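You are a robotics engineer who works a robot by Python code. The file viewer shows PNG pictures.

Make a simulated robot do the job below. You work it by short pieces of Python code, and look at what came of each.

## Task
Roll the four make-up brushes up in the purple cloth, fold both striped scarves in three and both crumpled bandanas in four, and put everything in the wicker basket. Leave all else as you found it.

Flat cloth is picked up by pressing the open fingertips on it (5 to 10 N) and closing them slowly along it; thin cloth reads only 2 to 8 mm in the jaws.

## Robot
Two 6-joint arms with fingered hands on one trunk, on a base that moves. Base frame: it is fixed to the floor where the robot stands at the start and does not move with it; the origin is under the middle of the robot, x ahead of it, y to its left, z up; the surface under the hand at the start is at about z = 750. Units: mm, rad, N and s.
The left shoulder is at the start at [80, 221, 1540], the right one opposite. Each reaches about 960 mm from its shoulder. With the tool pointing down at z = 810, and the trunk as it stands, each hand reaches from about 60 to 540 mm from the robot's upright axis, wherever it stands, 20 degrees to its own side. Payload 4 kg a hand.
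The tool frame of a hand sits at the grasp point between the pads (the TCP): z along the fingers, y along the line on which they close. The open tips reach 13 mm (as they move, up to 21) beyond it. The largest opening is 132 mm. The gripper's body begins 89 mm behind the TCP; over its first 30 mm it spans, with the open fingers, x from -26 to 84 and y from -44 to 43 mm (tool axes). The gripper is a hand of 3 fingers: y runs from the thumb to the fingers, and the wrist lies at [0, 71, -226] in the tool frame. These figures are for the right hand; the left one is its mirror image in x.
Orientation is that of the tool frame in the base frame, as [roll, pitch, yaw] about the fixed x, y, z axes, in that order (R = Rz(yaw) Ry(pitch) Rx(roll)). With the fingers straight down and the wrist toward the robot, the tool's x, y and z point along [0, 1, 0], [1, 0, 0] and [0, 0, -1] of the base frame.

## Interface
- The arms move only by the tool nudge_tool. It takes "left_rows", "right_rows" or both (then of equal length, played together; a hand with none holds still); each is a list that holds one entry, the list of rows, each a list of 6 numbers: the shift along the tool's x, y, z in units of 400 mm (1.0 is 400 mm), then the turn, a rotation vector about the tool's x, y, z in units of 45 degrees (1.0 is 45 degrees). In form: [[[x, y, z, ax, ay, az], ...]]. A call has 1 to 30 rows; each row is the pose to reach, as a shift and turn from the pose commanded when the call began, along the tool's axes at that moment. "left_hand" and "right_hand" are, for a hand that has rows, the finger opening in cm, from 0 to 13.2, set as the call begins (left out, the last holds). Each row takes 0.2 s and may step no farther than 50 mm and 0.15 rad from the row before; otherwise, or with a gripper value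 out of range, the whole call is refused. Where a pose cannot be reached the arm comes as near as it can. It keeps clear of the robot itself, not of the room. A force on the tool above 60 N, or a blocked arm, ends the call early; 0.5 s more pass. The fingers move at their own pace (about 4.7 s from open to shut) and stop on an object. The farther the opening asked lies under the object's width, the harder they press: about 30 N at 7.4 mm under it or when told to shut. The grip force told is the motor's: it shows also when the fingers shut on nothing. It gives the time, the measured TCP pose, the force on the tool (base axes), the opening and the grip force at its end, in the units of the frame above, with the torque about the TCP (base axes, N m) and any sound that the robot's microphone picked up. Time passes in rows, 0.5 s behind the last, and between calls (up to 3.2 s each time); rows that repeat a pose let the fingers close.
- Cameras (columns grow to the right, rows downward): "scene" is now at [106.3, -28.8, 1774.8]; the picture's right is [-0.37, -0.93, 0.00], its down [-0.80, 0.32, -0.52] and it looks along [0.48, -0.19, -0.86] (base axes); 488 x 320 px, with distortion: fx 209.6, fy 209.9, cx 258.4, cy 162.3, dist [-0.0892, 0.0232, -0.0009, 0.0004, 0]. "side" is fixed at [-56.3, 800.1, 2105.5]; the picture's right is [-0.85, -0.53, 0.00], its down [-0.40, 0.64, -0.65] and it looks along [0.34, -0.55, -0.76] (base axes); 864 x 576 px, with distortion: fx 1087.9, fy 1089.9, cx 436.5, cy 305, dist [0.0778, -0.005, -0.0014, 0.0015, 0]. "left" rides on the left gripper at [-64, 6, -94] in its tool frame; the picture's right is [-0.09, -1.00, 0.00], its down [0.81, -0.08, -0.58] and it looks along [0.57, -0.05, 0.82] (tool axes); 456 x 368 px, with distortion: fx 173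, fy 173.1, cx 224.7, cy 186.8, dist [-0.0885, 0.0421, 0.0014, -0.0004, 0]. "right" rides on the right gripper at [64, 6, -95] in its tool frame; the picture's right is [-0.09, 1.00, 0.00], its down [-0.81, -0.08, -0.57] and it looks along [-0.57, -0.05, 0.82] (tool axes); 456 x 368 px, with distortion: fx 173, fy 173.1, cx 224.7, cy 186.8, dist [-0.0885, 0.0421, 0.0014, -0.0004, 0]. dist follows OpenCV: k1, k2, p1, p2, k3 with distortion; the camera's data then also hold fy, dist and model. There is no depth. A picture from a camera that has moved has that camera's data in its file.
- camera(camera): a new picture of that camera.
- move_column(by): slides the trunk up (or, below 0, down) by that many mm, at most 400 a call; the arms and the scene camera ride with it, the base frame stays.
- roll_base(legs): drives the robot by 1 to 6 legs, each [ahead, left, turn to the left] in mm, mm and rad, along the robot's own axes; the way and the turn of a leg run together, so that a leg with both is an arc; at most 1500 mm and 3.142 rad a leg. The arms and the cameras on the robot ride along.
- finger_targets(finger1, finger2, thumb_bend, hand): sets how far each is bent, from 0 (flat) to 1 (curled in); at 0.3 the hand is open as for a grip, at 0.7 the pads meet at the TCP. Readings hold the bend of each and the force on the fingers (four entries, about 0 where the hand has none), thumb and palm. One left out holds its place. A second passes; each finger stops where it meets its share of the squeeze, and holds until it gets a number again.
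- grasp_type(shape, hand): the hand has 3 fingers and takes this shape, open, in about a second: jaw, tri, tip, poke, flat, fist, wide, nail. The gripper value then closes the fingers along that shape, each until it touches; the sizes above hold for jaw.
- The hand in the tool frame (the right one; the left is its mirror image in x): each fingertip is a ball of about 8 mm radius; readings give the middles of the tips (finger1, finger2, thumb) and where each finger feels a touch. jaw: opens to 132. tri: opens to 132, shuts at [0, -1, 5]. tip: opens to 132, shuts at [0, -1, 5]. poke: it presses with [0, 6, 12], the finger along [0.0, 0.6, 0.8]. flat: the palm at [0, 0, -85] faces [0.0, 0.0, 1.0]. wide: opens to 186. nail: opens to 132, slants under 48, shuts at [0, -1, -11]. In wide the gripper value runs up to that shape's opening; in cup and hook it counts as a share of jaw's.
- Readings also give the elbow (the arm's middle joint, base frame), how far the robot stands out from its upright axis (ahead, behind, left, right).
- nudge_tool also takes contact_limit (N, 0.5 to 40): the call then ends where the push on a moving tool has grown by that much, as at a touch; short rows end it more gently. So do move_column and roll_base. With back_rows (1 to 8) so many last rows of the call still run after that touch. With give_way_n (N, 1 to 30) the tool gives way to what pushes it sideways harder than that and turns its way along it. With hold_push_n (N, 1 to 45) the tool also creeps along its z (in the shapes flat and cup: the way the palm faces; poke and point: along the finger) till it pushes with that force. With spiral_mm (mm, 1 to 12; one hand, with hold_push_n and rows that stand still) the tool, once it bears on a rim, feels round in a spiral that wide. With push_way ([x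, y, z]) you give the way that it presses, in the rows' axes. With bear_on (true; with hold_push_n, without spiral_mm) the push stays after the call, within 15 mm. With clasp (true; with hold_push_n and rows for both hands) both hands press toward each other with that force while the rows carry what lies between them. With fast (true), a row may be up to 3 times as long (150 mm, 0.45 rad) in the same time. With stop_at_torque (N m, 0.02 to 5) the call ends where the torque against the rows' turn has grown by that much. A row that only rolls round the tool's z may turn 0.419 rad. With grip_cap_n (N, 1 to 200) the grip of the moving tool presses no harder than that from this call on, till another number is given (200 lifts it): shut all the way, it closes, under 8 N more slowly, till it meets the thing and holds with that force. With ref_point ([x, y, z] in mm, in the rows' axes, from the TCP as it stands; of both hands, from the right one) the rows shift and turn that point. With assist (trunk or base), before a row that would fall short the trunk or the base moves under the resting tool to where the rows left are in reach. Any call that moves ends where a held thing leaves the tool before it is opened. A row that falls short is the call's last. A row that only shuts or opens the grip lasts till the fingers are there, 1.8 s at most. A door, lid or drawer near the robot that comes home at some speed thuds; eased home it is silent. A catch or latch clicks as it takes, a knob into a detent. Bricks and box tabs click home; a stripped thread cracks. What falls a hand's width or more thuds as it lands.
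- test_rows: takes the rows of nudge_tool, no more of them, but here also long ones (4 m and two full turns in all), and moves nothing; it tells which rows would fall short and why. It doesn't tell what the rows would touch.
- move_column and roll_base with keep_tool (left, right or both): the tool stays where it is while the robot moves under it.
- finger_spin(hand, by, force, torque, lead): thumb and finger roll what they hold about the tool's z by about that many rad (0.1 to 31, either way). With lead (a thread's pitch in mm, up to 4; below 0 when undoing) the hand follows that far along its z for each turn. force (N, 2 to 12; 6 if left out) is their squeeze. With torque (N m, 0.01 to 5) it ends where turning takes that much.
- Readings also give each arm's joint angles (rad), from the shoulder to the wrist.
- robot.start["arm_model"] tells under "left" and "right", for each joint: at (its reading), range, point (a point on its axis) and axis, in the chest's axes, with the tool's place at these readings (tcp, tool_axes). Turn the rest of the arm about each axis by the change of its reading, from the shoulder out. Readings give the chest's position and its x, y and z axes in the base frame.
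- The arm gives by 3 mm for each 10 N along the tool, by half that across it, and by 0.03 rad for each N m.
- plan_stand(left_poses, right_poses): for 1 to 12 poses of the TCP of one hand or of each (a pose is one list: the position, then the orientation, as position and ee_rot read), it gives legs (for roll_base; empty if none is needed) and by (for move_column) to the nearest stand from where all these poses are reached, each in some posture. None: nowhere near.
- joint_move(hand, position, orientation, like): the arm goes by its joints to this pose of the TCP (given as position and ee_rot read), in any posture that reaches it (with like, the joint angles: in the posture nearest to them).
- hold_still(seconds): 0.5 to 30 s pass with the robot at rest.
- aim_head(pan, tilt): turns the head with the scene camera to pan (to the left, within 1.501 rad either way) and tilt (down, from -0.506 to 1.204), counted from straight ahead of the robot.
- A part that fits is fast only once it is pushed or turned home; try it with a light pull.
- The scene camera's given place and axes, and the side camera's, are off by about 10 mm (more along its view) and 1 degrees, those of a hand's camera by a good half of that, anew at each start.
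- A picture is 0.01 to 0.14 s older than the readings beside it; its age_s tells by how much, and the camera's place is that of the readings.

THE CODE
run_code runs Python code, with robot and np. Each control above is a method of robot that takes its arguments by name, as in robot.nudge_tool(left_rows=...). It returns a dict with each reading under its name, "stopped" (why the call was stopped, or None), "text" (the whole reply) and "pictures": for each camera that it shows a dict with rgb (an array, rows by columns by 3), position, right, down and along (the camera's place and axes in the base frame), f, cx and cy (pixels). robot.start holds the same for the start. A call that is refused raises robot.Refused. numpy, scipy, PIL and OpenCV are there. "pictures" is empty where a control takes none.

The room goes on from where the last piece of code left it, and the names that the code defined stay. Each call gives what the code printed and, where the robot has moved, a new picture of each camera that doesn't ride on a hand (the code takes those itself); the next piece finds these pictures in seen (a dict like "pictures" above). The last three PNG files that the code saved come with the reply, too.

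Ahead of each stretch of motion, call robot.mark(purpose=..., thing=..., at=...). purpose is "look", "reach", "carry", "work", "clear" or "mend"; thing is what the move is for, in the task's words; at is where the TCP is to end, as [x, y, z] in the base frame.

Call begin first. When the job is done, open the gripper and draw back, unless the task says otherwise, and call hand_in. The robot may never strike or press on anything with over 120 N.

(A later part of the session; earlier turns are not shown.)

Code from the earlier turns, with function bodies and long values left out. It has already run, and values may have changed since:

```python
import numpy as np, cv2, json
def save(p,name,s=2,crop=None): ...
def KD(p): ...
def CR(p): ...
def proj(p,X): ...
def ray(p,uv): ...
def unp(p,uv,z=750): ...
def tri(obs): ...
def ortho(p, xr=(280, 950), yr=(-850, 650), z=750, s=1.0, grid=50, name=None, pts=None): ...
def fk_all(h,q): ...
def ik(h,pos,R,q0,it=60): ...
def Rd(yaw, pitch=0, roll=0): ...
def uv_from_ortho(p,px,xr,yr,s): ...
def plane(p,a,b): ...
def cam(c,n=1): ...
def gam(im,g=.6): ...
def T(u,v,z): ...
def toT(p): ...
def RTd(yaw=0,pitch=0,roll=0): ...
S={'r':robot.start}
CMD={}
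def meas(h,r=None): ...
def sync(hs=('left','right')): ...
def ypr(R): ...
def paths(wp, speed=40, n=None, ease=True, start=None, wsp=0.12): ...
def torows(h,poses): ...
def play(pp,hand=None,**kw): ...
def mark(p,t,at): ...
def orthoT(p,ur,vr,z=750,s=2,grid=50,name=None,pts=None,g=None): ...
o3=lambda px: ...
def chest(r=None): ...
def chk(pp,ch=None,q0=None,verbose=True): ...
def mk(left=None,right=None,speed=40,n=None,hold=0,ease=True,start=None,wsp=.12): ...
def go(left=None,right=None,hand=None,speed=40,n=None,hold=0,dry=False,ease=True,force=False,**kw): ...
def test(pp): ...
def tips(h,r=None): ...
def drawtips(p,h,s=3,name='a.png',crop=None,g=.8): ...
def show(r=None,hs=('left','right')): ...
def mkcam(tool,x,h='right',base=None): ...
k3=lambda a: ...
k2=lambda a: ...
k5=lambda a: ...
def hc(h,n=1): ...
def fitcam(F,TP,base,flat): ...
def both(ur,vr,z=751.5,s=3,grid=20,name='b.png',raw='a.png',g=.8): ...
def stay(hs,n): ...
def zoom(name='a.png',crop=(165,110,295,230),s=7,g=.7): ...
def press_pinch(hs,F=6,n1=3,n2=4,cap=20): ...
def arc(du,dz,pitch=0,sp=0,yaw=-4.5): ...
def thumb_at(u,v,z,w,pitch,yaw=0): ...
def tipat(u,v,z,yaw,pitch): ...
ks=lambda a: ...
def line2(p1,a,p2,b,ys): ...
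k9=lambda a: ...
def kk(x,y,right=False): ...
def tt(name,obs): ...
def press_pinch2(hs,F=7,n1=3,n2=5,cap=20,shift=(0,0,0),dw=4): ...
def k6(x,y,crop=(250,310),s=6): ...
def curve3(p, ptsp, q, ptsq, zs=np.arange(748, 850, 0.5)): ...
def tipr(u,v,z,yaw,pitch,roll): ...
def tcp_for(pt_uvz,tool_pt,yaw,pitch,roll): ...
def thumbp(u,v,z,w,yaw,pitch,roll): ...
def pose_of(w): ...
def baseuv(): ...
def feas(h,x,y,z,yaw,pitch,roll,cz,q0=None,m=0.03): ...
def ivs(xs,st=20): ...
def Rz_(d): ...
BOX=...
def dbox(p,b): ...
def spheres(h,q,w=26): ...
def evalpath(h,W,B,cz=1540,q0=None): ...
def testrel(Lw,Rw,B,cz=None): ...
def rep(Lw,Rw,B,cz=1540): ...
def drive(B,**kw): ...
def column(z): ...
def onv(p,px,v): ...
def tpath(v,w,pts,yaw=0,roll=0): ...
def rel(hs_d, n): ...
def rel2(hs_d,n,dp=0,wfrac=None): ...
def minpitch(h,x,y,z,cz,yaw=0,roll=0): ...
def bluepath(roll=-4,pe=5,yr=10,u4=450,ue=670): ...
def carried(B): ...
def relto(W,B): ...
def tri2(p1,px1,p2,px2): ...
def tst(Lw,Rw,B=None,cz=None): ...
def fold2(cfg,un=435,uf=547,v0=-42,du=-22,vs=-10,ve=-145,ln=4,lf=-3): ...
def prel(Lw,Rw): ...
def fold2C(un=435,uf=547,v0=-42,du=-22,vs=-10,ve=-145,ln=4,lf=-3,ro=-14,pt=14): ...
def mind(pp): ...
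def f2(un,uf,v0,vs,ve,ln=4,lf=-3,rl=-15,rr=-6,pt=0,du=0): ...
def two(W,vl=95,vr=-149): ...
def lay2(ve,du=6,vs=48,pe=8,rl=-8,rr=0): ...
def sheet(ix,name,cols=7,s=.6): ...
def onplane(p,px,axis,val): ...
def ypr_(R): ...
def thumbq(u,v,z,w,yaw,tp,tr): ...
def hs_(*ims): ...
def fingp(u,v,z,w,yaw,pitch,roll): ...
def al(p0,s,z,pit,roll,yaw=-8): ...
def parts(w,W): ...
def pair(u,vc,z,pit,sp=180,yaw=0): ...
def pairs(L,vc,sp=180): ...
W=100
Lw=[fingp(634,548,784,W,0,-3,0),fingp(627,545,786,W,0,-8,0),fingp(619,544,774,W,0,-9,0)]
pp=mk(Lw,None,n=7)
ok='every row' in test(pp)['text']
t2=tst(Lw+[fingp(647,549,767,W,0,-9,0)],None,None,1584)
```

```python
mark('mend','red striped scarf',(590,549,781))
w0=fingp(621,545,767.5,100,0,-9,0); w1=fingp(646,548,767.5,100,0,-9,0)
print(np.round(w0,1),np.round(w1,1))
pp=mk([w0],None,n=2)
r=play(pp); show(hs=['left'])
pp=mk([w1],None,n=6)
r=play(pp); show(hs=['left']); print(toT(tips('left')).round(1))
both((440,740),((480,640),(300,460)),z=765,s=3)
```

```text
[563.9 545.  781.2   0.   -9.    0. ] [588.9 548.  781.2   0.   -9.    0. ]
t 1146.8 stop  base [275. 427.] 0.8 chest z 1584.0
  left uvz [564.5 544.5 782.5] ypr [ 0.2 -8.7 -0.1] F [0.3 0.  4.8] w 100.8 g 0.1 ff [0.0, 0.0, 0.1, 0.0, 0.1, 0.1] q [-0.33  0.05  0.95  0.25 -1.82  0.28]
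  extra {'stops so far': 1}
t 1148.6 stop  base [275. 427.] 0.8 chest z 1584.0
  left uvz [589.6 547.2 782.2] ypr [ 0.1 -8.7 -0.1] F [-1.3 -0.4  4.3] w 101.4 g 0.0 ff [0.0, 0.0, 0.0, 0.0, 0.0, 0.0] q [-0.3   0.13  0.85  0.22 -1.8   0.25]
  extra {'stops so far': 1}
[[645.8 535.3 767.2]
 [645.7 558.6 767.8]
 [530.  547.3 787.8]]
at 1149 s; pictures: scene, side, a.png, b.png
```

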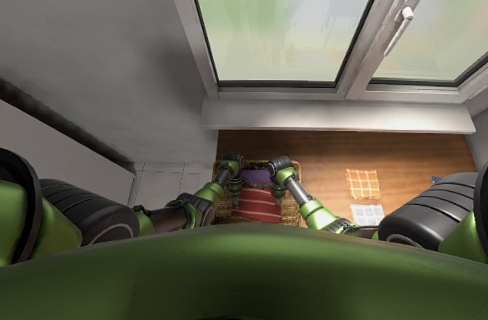

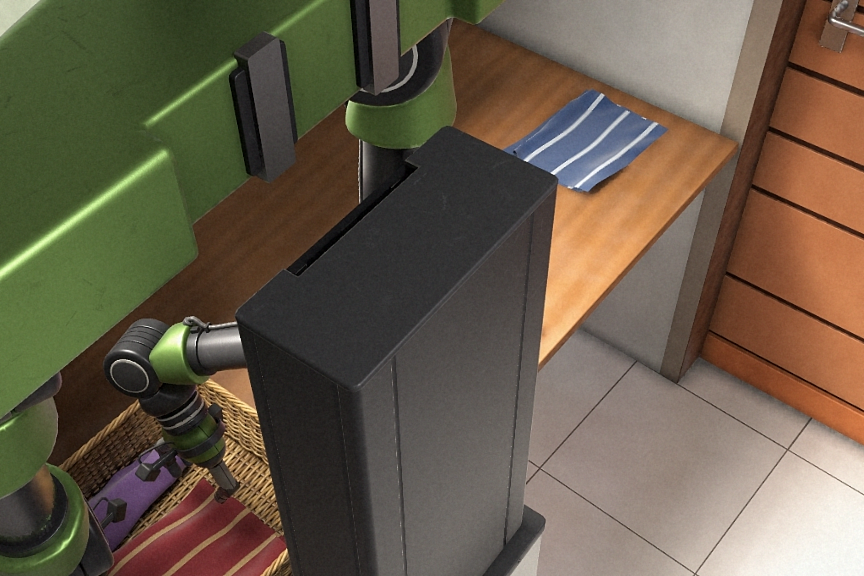

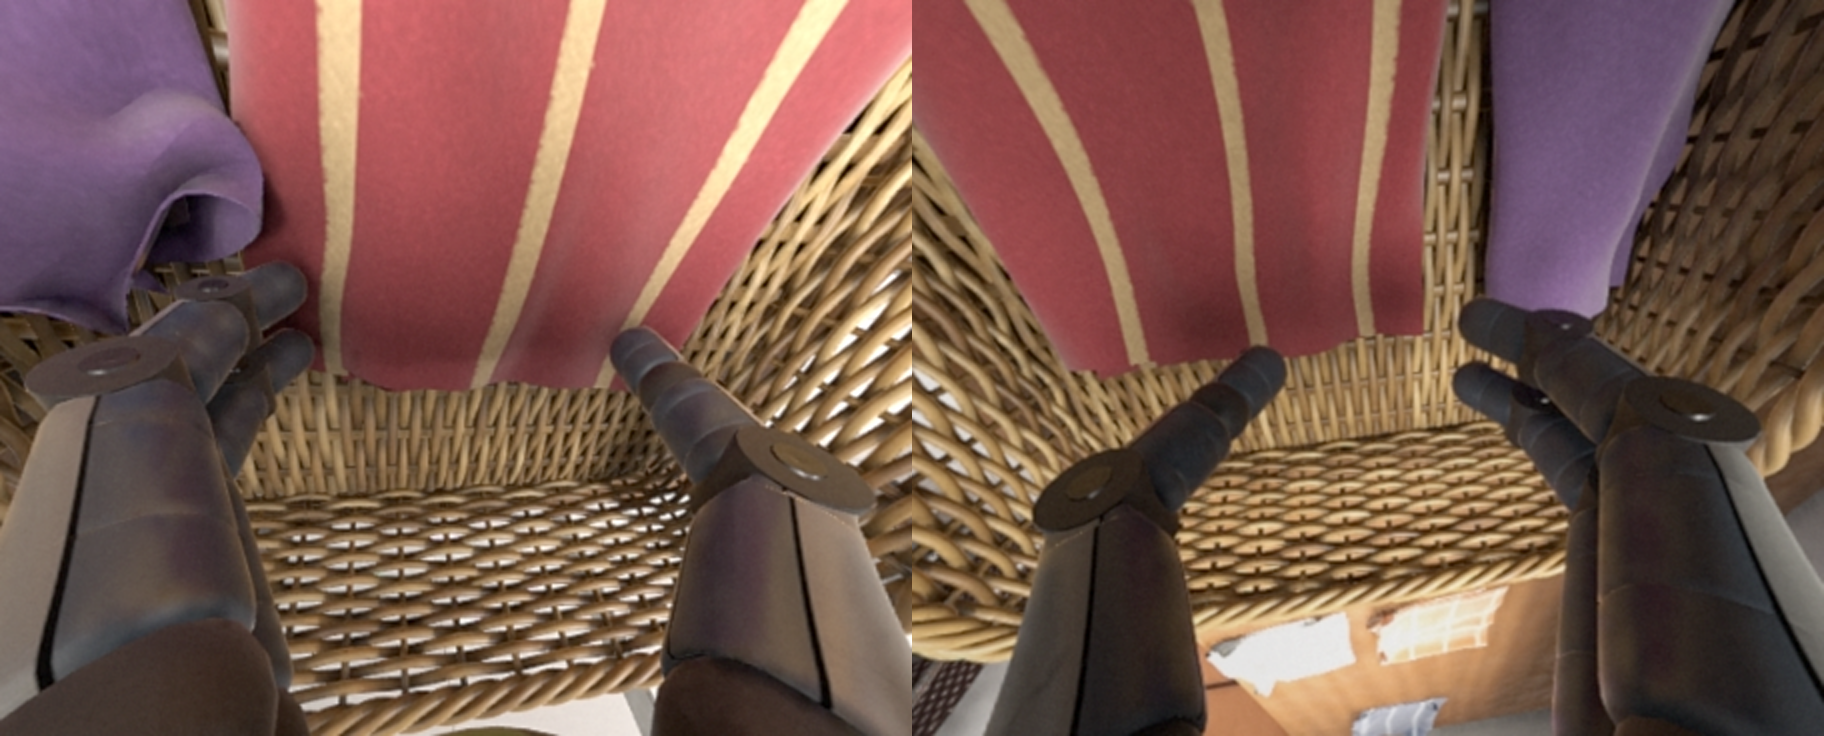

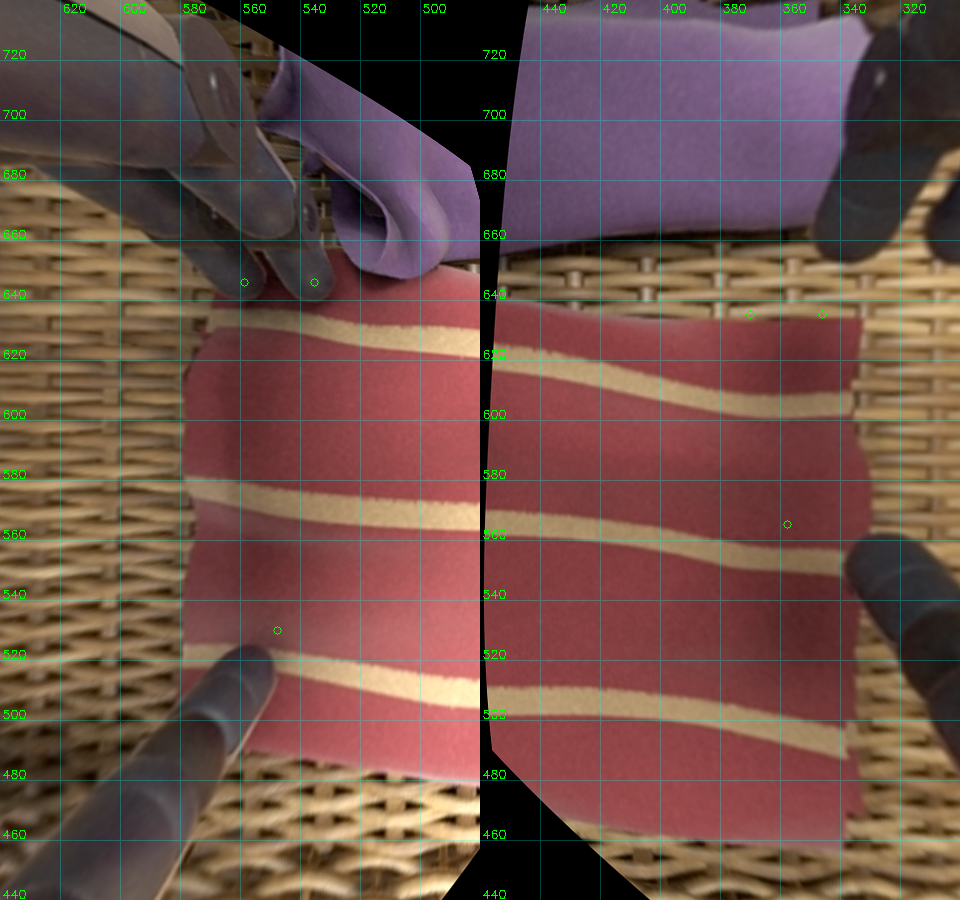

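```python
p=cam('side',4)
orthoT(p,(400,780),(-800,-440),752,3,20,'b.png')
save(p,'a.png',4,(490,70,700,210))
for B in [(284,-402,-10),(284,-430,-10),(284,-440,-15),(284,-420,0)]:
    Lw=[(640,-537,895,0,14,0),(645,-537,771,0,1,0),(645,-537,763,0,1,0),(600,-537,895,0,14,0)]
    Rw=[(640,-718,895,0,14,0),(640,-718,771,0,1,0),(640,-718,763,0,1,0),(600,-718,895,0,14,0)]
    print(B,tst(Lw,Rw,B,1584)); rep(Lw,Rw,B,1584)
print(S['r'].keys())
```

```text
(284, -402, -10) ['left hand would fall short: row 2, 3 (row 2: the arm is stretched; short by 18.0 mm and 0.035 rad; no clear posture reaches the last pose from here; i']
  left ok 1001 mg [0.31, 0.43, 0.43, 0.32] clear []
  right ok 1111 mg [0.11, 0.44, 0.44, 0.12] clear [(20, 'wr'), (20, 'wr'), (20, 'wr'), (20, 'wr')]
(284, -430, -10) ['left hand would fall short: row 2, 3 (row 2: the arm is stretched; short by 6.0 mm and 0.017 rad; no clear posture reaches the last pose from here; it']
  left ok 1001 mg [0.28, 0.49, 0.49, 0.3] clear []
  right ok 1111 mg [0.1, 0.41, 0.47, 0.11] clear [(20, 'wr'), (20, 'wr'), (16, 'el'), (20, 'wr')]
(284, -440, -15) ['every row is in reach']
  left ok 1101 mg [0.27, 0.3, 0.27, 0.29] clear []
  right ok 1100 mg [0.1, 0.42, 0.18, 0.0] clear [(18, 'sh'), (7, 'el'), (0, 'el'), (-30, 'body')]
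(284, -420, 0) ['left hand would fall short: row 2, 3 (row 2: the arm is stretched; short by 33.0 mm and 0.052 rad; no clear posture reaches the last pose from here; i']
  left ok 1001 mg [0.31, 0.4, 0.4, 0.31] clear []
  right ok 1111 mg [0.12, 0.36, 0.4, 0.13] clear [(20, 'wr'), (20, 'wr'), (20, 'wr'), (20, 'wr')]
dict_keys(['stopped', 'text', 't', 'left_position', 'left_ee_rot', 'left_contact_force', 'left_torque', 'left_grip_width', 'left_grasp_force', 'left_shape', 'left_bend', 'left_finger forces', 'left_fingertips', 'left_joint angles', 'left_elbow', 'right_position', 'right_ee_rot', 'right_contact_force', 'right_torque', 'right_grip_width', 'right_grasp_force', 'right_shape', 'right_bend', 'right_finger forces', 'right_fingertips', 'right_joint angles', 'right_elbow', "left joints allow a turn about the tool's z of", 'trunk travel left (down, up)', 'robot x, y, heading', 'stands out', 'chest position', 'chest axes', 'head pan, tilt', 'stops so far', 'pictures'])
at 1149 s; pictures: scene, side, b.png, a.png
```

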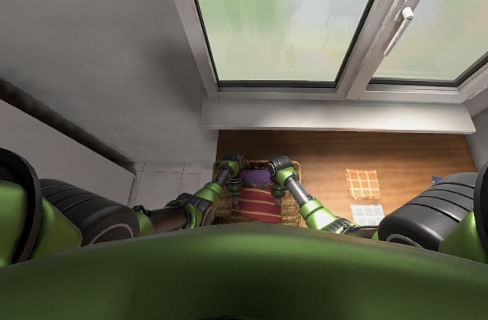

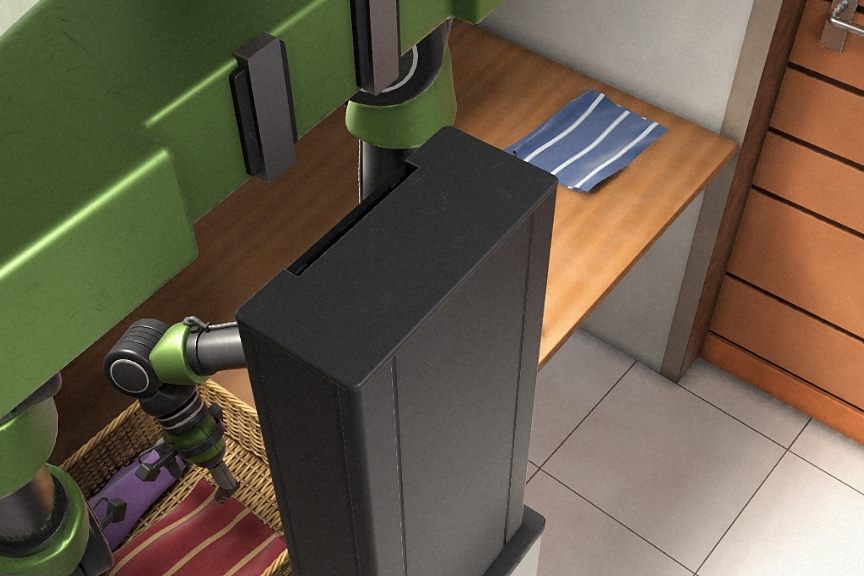

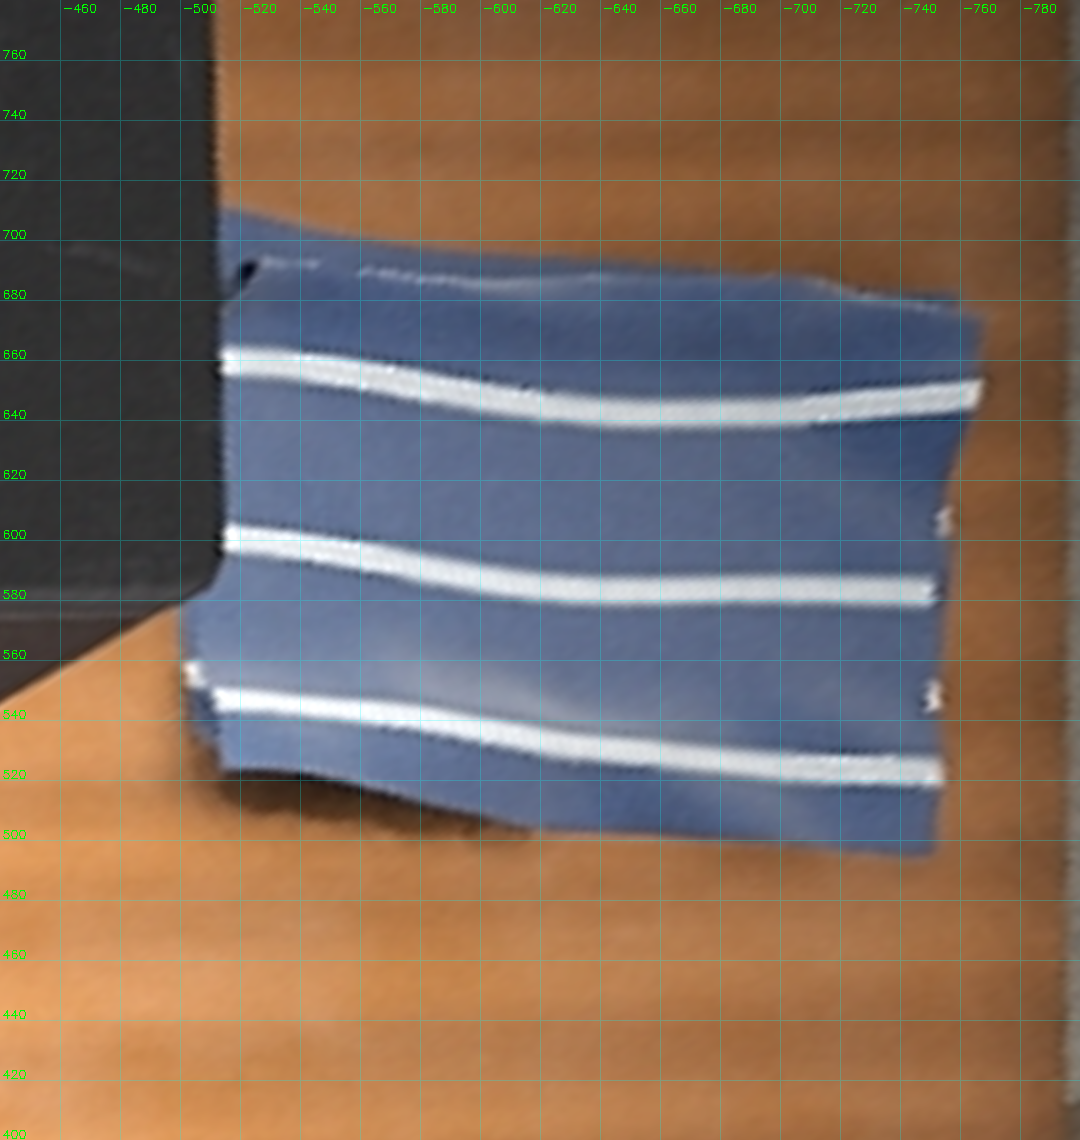

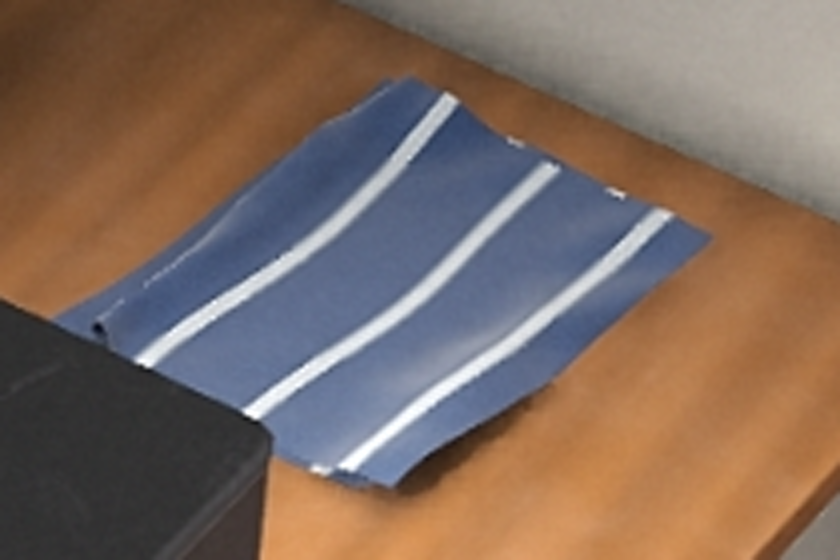

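```python
print(S['r']['stands out'], BOX)
for B,cz in [((284,-402,-10),1560),((284,-402,-10),1545),((300,-405,-12),1584),((305,-410,-12),1584),((300,-410,-14),1584)]:
    Lw=[(600,-537,895,0,14,0),(640,-540,771,0,1,0),(640,-540,761,0,1,0),(590,-537,895,0,14,0)]
    Rw=[(600,-718,895,0,14,0),(632,-721,771,0,1,0),(632,-721,761,0,1,0),(585,-718,895,0,14,0)]
    print(B,cz,tst(Lw,Rw,B,cz)); rep(Lw,Rw,B,cz)
    print([np.round(x[3]) for x in evalpath('right',Rw,B,cz)])
```

```text
[470.0, 290.0, 310.0, 320.0] {'wall': ((415, -1000, 0), (1100, -800, 2500)), 'frame': ((340, -1000, 0), (420, -783, 2200)), 'door': ((-520, -1000, 0), (345, -900, 2200)), 'handle': ((130, -910, 960), (290, -840, 1050)), 'frame2': ((-600, -1000, 0), (-470, -780, 2200)), 'sill': ((860, -570, 958), (1100, 700, 992)), 'back': ((1037, -1000, 0), (1200, 1000, 2500)), 'switch': ((500, -1000, 1180), (615, -785, 1285))}
(284, -402, -10) 1560 ['left hand would fall short: row 3 (row 3: the arm is stretched; short by 10.0 mm and 0.0 rad; no clear posture reaches the last pose from here; it doe']
  left ok 1000 mg [0.25, 0.0, 0.0, 0.0] clear [(-18, 'body')]
  right ok 1111 mg [0.05, 0.29, 0.34, 0.06] clear [(20, 'wr'), (17, 'wr'), (17, 'wr'), (20, 'wr')]
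[array([  42., -217., -375.]), array([ 186., -227., -360.]), array([ 196., -227., -356.]), array([  28., -214., -373.])]
(284, -402, -10) 1545 ['every row is in reach']
  left ok 1100 mg [0.21, 0.39, 0.1, 0.0] clear [(-20, 'body')]
  right ok 1111 mg [0.01, 0.22, 0.27, 0.01] clear [(20, 'wr'), (17, 'wr'), (17, 'wr'), (20, 'wr')]
[array([  40., -216., -375.]), array([ 173., -226., -363.]), array([ 182., -226., -361.]), array([  26., -214., -373.])]
(300, -405, -12) 1584 ['left hand would fall short: row 2, 3 (row 2: the arm is stretched; short by 5.0 mm and 0.0 rad; no clear posture reaches the last pose from here; it d']
  left ok 1000 mg [0.33, 0.0, 0.0, 0.0] clear [(-35, 'body')]
  right ok 1111 mg [0.12, 0.4, 0.46, 0.13] clear [(20, 'wr'), (17, 'wr'), (17, 'wr'), (20, 'wr')]
[array([  38., -218., -375.]), array([ 201., -222., -355.]), array([ 216., -222., -349.]), array([  24., -216., -373.])]
(305, -410, -12) 1584 ['left hand would fall short: row 3 (row 3: the arm is stretched; short by 12.0 mm and 0.0 rad; no clear posture reaches the last pose from here; it doe']
  left ok 1000 mg [0.33, 0.0, 0.0, 0.0] clear [(-41, 'body')]
  right ok 1111 mg [0.12, 0.38, 0.44, 0.13] clear [(20, 'wr'), (17, 'wr'), (17, 'wr'), (20, 'wr')]
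[array([  32., -218., -374.]), array([ 193., -221., -358.]), array([ 207., -221., -353.]), array([  18., -216., -372.])]
(300, -410, -14) 1584 ['left hand would fall short: row 3 (row 3: the arm is stretched; short by 9.0 mm and 0.0 rad; no clear posture reaches the last pose from here; it does']
  left ok 1000 mg [0.33, 0.12, 0.12, 0.0] clear [(-44, 'body')]
  right ok 1111 mg [0.11, 0.41, 0.48, 0.12] clear [(20, 'wr'), (17, 'wr'), (17, 'wr'), (20, 'wr')]
[array([  44., -220., -375.]), array([ 211., -215., -351.]), array([ 228., -214., -344.]), array([  30., -219., -374.])]
at 1149 s; pictures: scene, side
```

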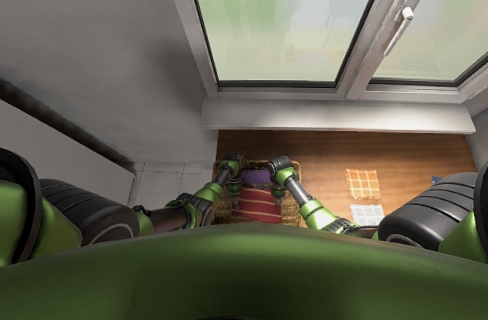

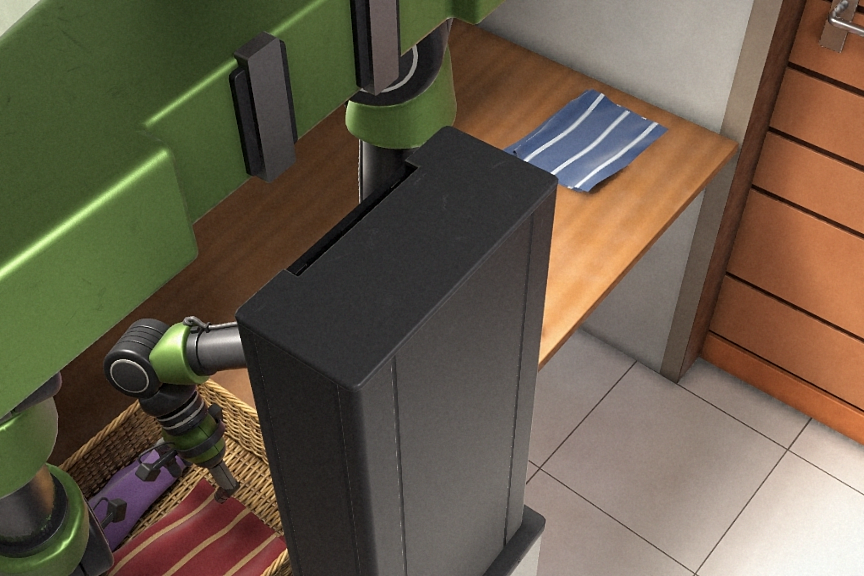

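```python
mark('clear','red striped scarf',(570,520,895))
Lw=[(588,547,800,0,-6,0),(578,540,850,0,5,0),(570,515,895,0,14,0)]
Rw=[(599,356,840,0,7,0),(590,348,868,0,10,0),(580,325,895,0,14,0)]
pp=mk(Lw,Rw,speed=32)
r=test(pp); print('every row' in r['text'], len(pp['left']), mind(pp))
if 'every row' in r['text']:
    play({h:pp[h][:2] for h in pp})
    play({h:pp[h][2:] for h in pp},hand={'left':44,'right':44}); show()
    both((430,740),((300,640),(300,640)),z=765,s=2.5)
```

```text
test 6 rows: ['every row is in reach']
True 6 [38 32 27 25 23 23]
t 1151.1 stop  base [275. 427.] 0.8 chest z 1584.0
  left uvz [569.8 515.  894.9] ypr [ 0.1 13.6 -0.4] F [-1.3 -0.3 -0.3] w 43.9 g 0.0 ff [0.0, 0.0, 0.0, 0.1, 0.1, 0.0] q [-0.54 -0.29  1.73  0.24 -1.83  0.54]
  right uvz [579.9 324.3 893.8] ypr [ 0.2 13.6  0.5] F [-0.7  0.5  0.4] w 45.1 g 0.0 ff [0.1, 0.1, 0.0, 0.0, 0.0, 0.1] q [-0.45 -0.3   1.73  0.21 -1.84  0.48]
  extra {'stops so far': 1}
at 1151 s; pictures: scene, side, a.png, b.png
```

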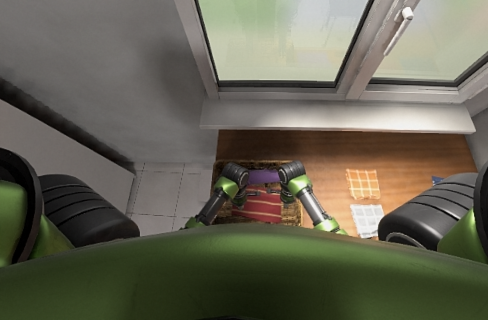

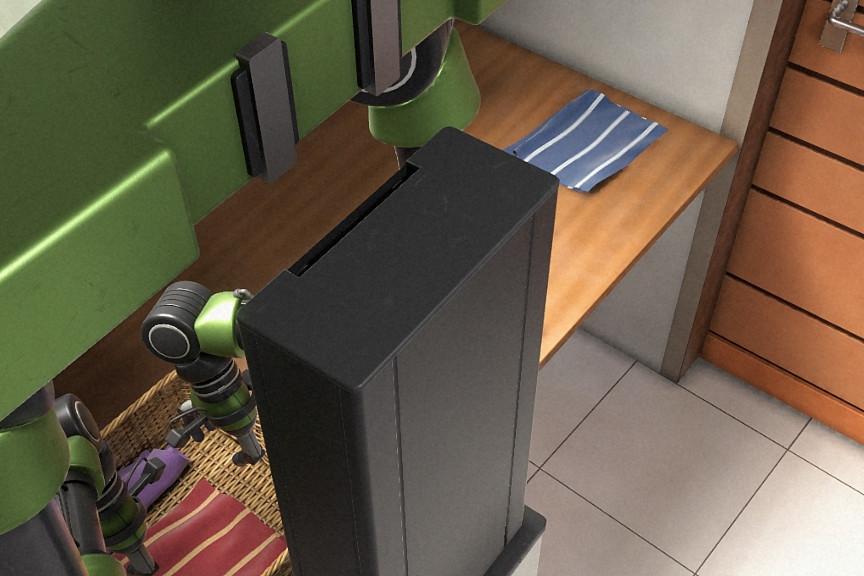

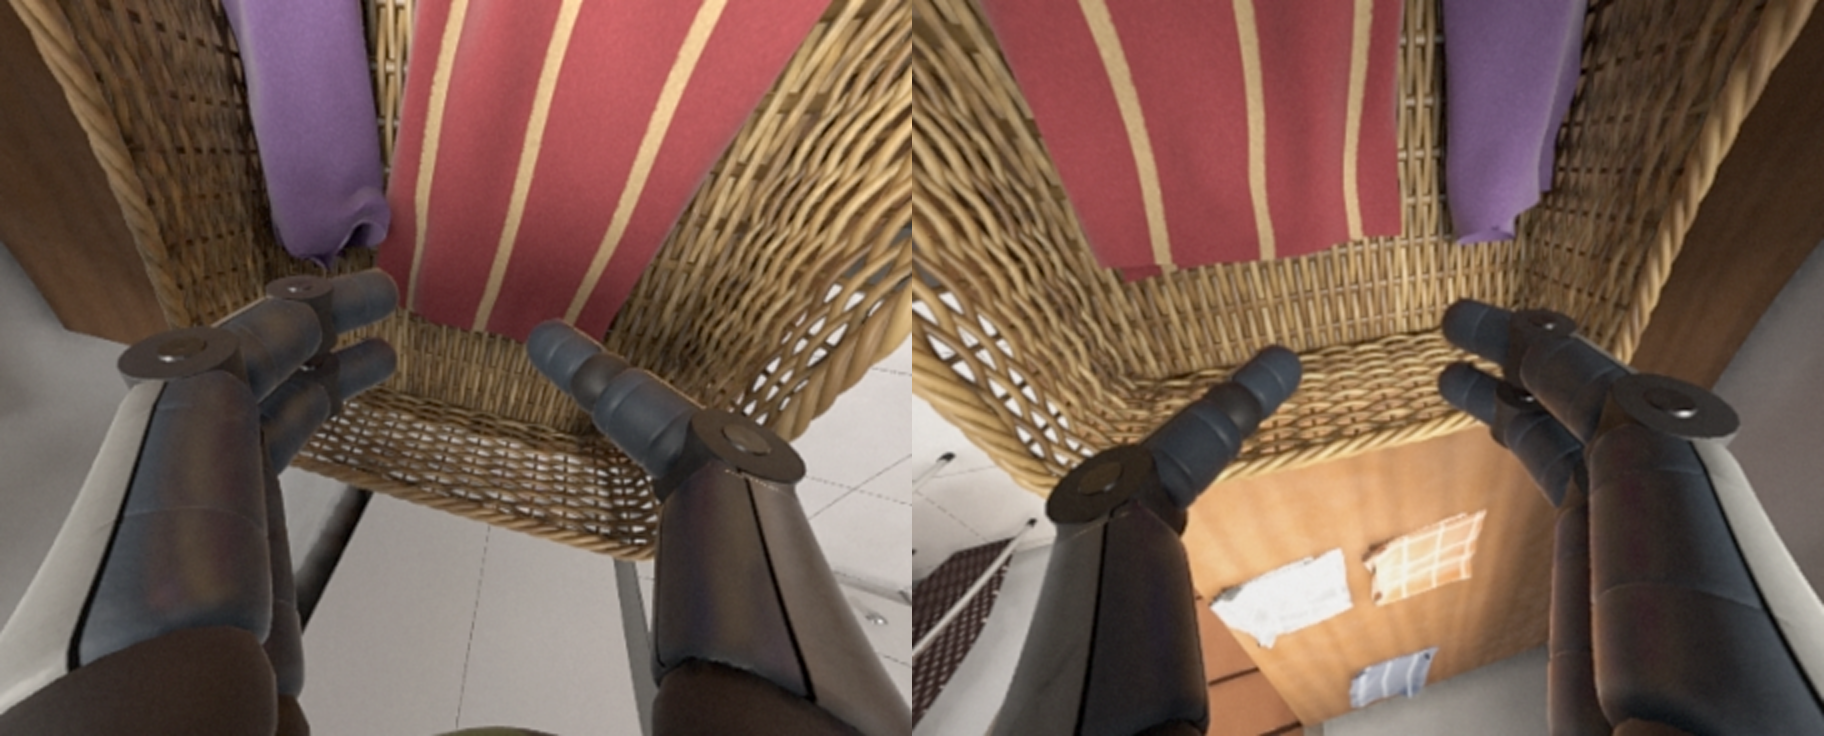

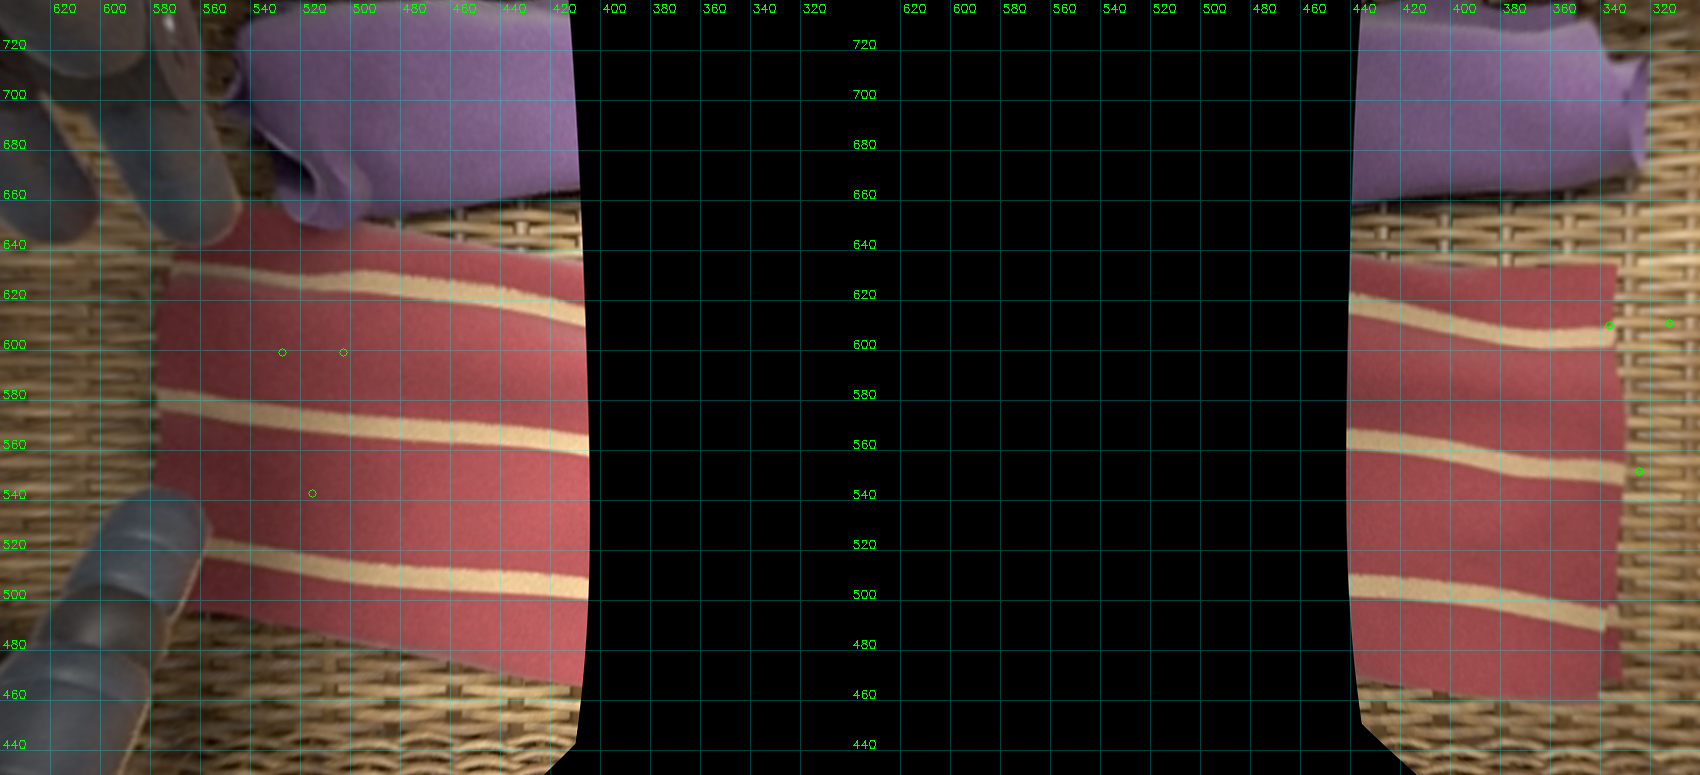

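```python
print(S['r']['stands out'])
B=(282,-400,-10)
# where the hands will be after the drive
b,hd=baseuv()
def after(h,B):
    p=toT(meas(h)[0]); d=Rz_(B[2]-hd)@np.array([p[0]-b[0],p[1]-b[1],0]); return (B[0]+d[0],B[1]+d[1],p[2],B[2]-hd,14,0)
print(after('left',B),after('right',B)); rep([after('left',B)],[after('right',B)],B,1584)
o=evalpath('right',[after('right',B)],B,1584); print(o)
if S['r']['stands out'][3]<375:
    mark('reach','blue striped scarf',(636,-630,771))
    r=drive(B); show(); print(r['stands out'])
```

```text
[380.0, 290.0, 330.0, 320.0]
(np.float64(588.4583801387427), np.float64(-369.1852106491402), np.float64(894.9), np.float64(-10.84174607992725), 14, 0) (np.float64(562.4642185060688), np.float64(-558.3927780480537), np.float64(893.8), np.float64(-10.84174607992725), 14, 0)
  left ok 1 mg [0.15] clear []
  right ok 1 mg [0.17] clear [(54, 'sh')]
[(np.True_, np.float64(0.17027165213577944), (np.float64(54.75106262176672), 'sh', 'frame'), array([  11.23104284, -247.76848125, -370.00594638]))]
t 1155.9 stop  base [ 288. -393.] -9.8 chest z 1584.0
  left uvz [ 589.4 -359.5  895.1] ypr [-11.   13.3  -3. ] F [-1.1 -1.3  0.1] w 43.0 g 0.0 ff [0.0, 0.0, 0.0, 0.0, 0.1, 0.1] q [-0.54 -0.3   1.73  0.24 -1.83  0.54]
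  right uvz [ 564.4 -548.6  893.6] ypr [-10.8  13.4  -2.2] F [-0.6 -0.3  1.2] w 45.1 g 0.1 ff [0.0, 0.0, 0.1, 0.1, 0.1, 0.0] q [-0.46 -0.3   1.73  0.21 -1.84  0.48]
  extra {'stops so far': 1}
[380.0, 290.0, 330.0, 320.0]
at 1156 s; pictures: scene, side
```

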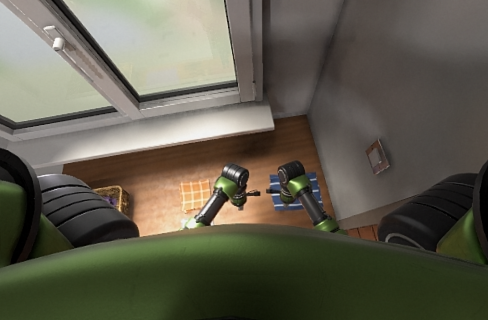

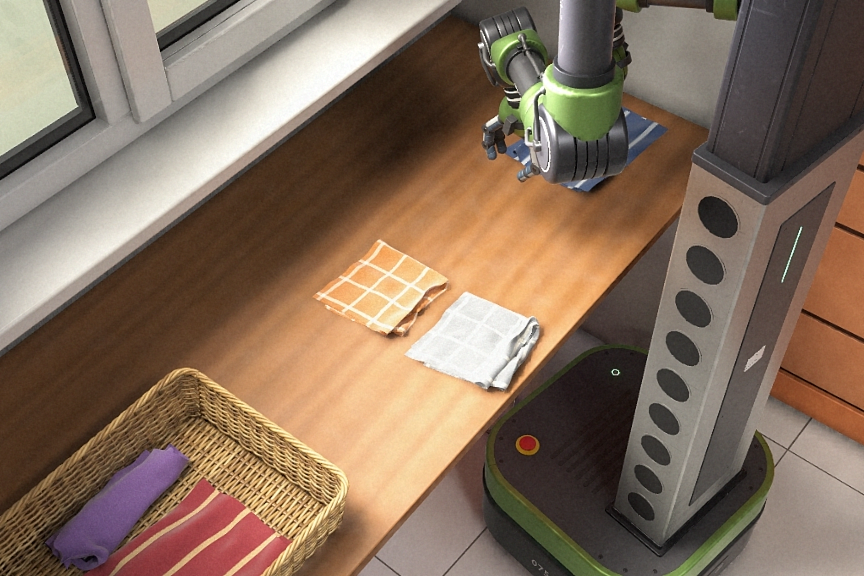

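```python
cz=1532
Lw=[(610,-450,830,-6,9,0),(634,-539,800,-2,3,0)]
Rw=[(595,-636,830,-6,9,0),(626,-720,800,-2,3,0)]
Lw2=Lw+[(636,-539,760,-2,1,0)];Rw2=Rw+[(628,-720,760,-2,1,0)]
b,hd=baseuv()
res=tst(Lw2,Rw2,None,cz);print(res); rep(Lw2,Rw2,(b[0],b[1],hd),cz)
both((440,740),((-620,-440),(-790,-480)),z=757,s=2.5)
```

```text
['every row is in reach']
  left ok 111 mg [0.19, 0.35, 0.37] clear []
  right ok 111 mg [0.06, 0.09, 0.21] clear [(15, 'wr'), (15, 'wr')]
at 1156 s; pictures: scene, side, a.png, b.png
```

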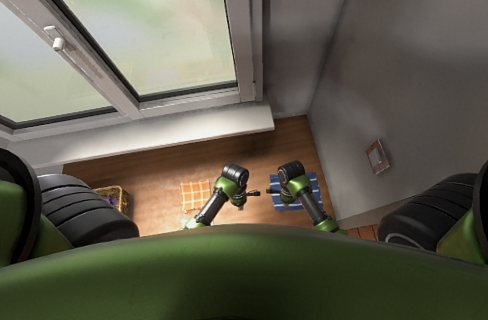

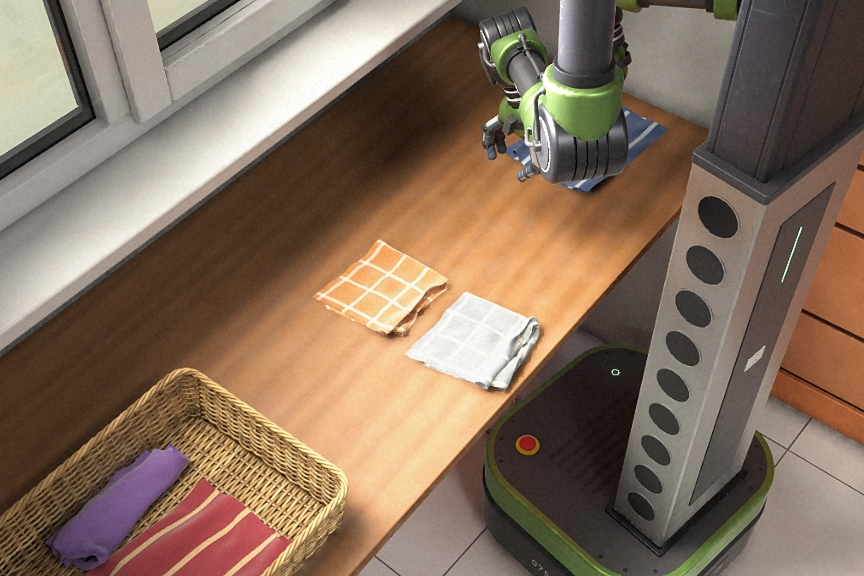

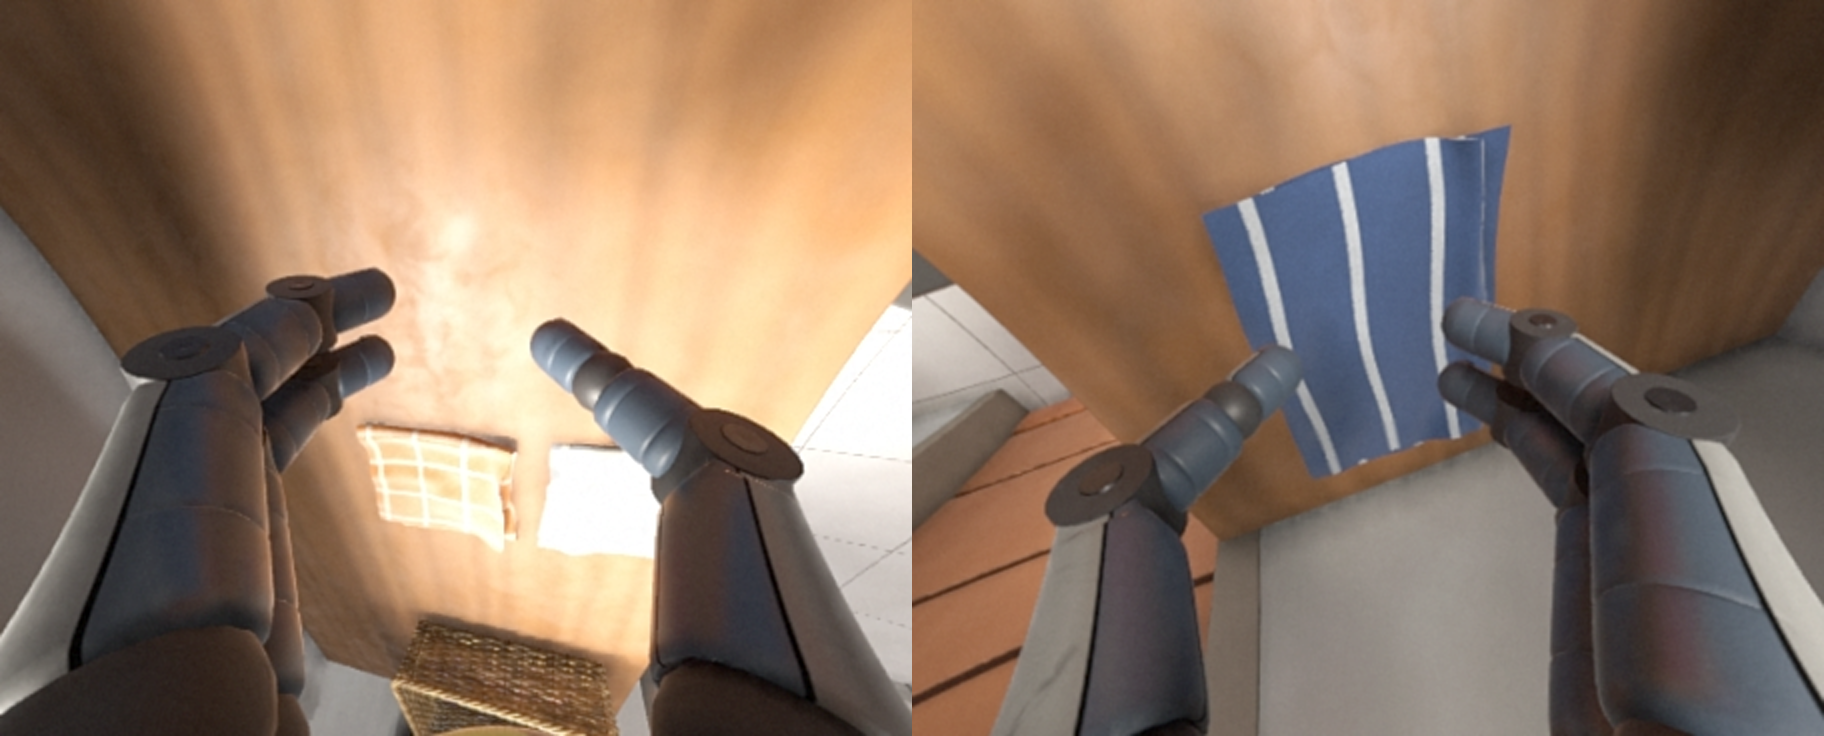

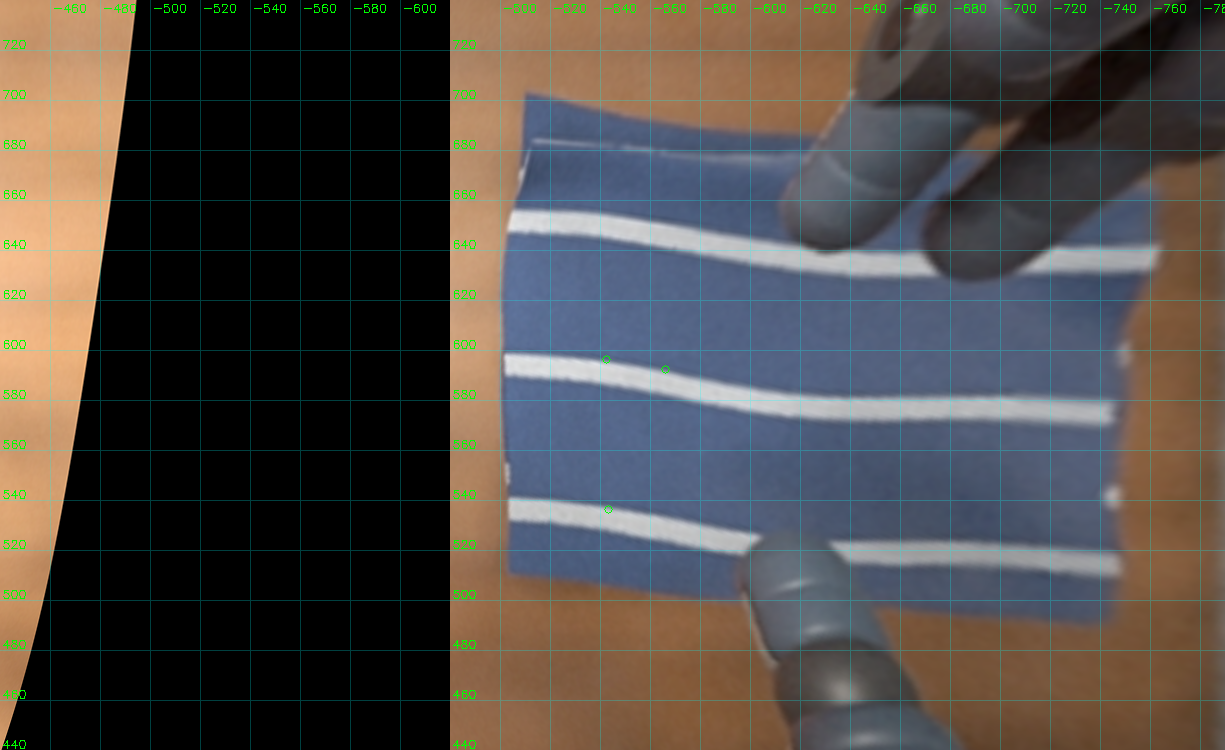

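```python
mark('reach','blue striped scarf',(634,-626,771))
column(1532)
Lw=[(615,-460,825,-5,8,-1),(636,-535,795,-1,2,0)]
Rw=[(598,-644,825,-5,8,-1),(627,-716,795,-1,2,0)]
pp=mk(Lw,Rw,speed=32)
r=test(pp); print(len(pp['left']), mind(pp))
if 'every row' in r['text'] and min(mind(pp))>=11:
    play(pp); show(); print(S['r']['stands out'])
    both((540,740),((-600,-470),(-790,-660)),z=757,s=4)
```

```text
test 8 rows: ['every row is in reach']
8 [24 22 19 17 16 15 14 13]
t 1160.0 stop  base [ 288. -393.] -9.8 chest z 1532.3
  left uvz [ 635.5 -534.1  793.8] ypr [-1.  2. -0.] F [-0.2 -0.7 -0.2] w 43.0 g 0.0 ff [0.0, 0.0, 0.1, 0.0, 0.0, 0.0] q [-0.7   0.3   0.89  0.48 -1.66  0.78]
  right uvz [ 627.2 -715.8  794.5] ypr [-1.2  2.1 -0. ] F [-1.3 -0.   0.2] w 45.1 g 0.0 ff [0.0, 0.0, 0.1, 0.0, 0.0, 0.0] q [ 0.07  0.04  1.24 -0.15 -1.92 -0.23]
  extra {'stops so far': 1}
[510.0, 290.0, 320.0, 300.0]
at 1160 s; pictures: scene, side, a.png, b.png
```

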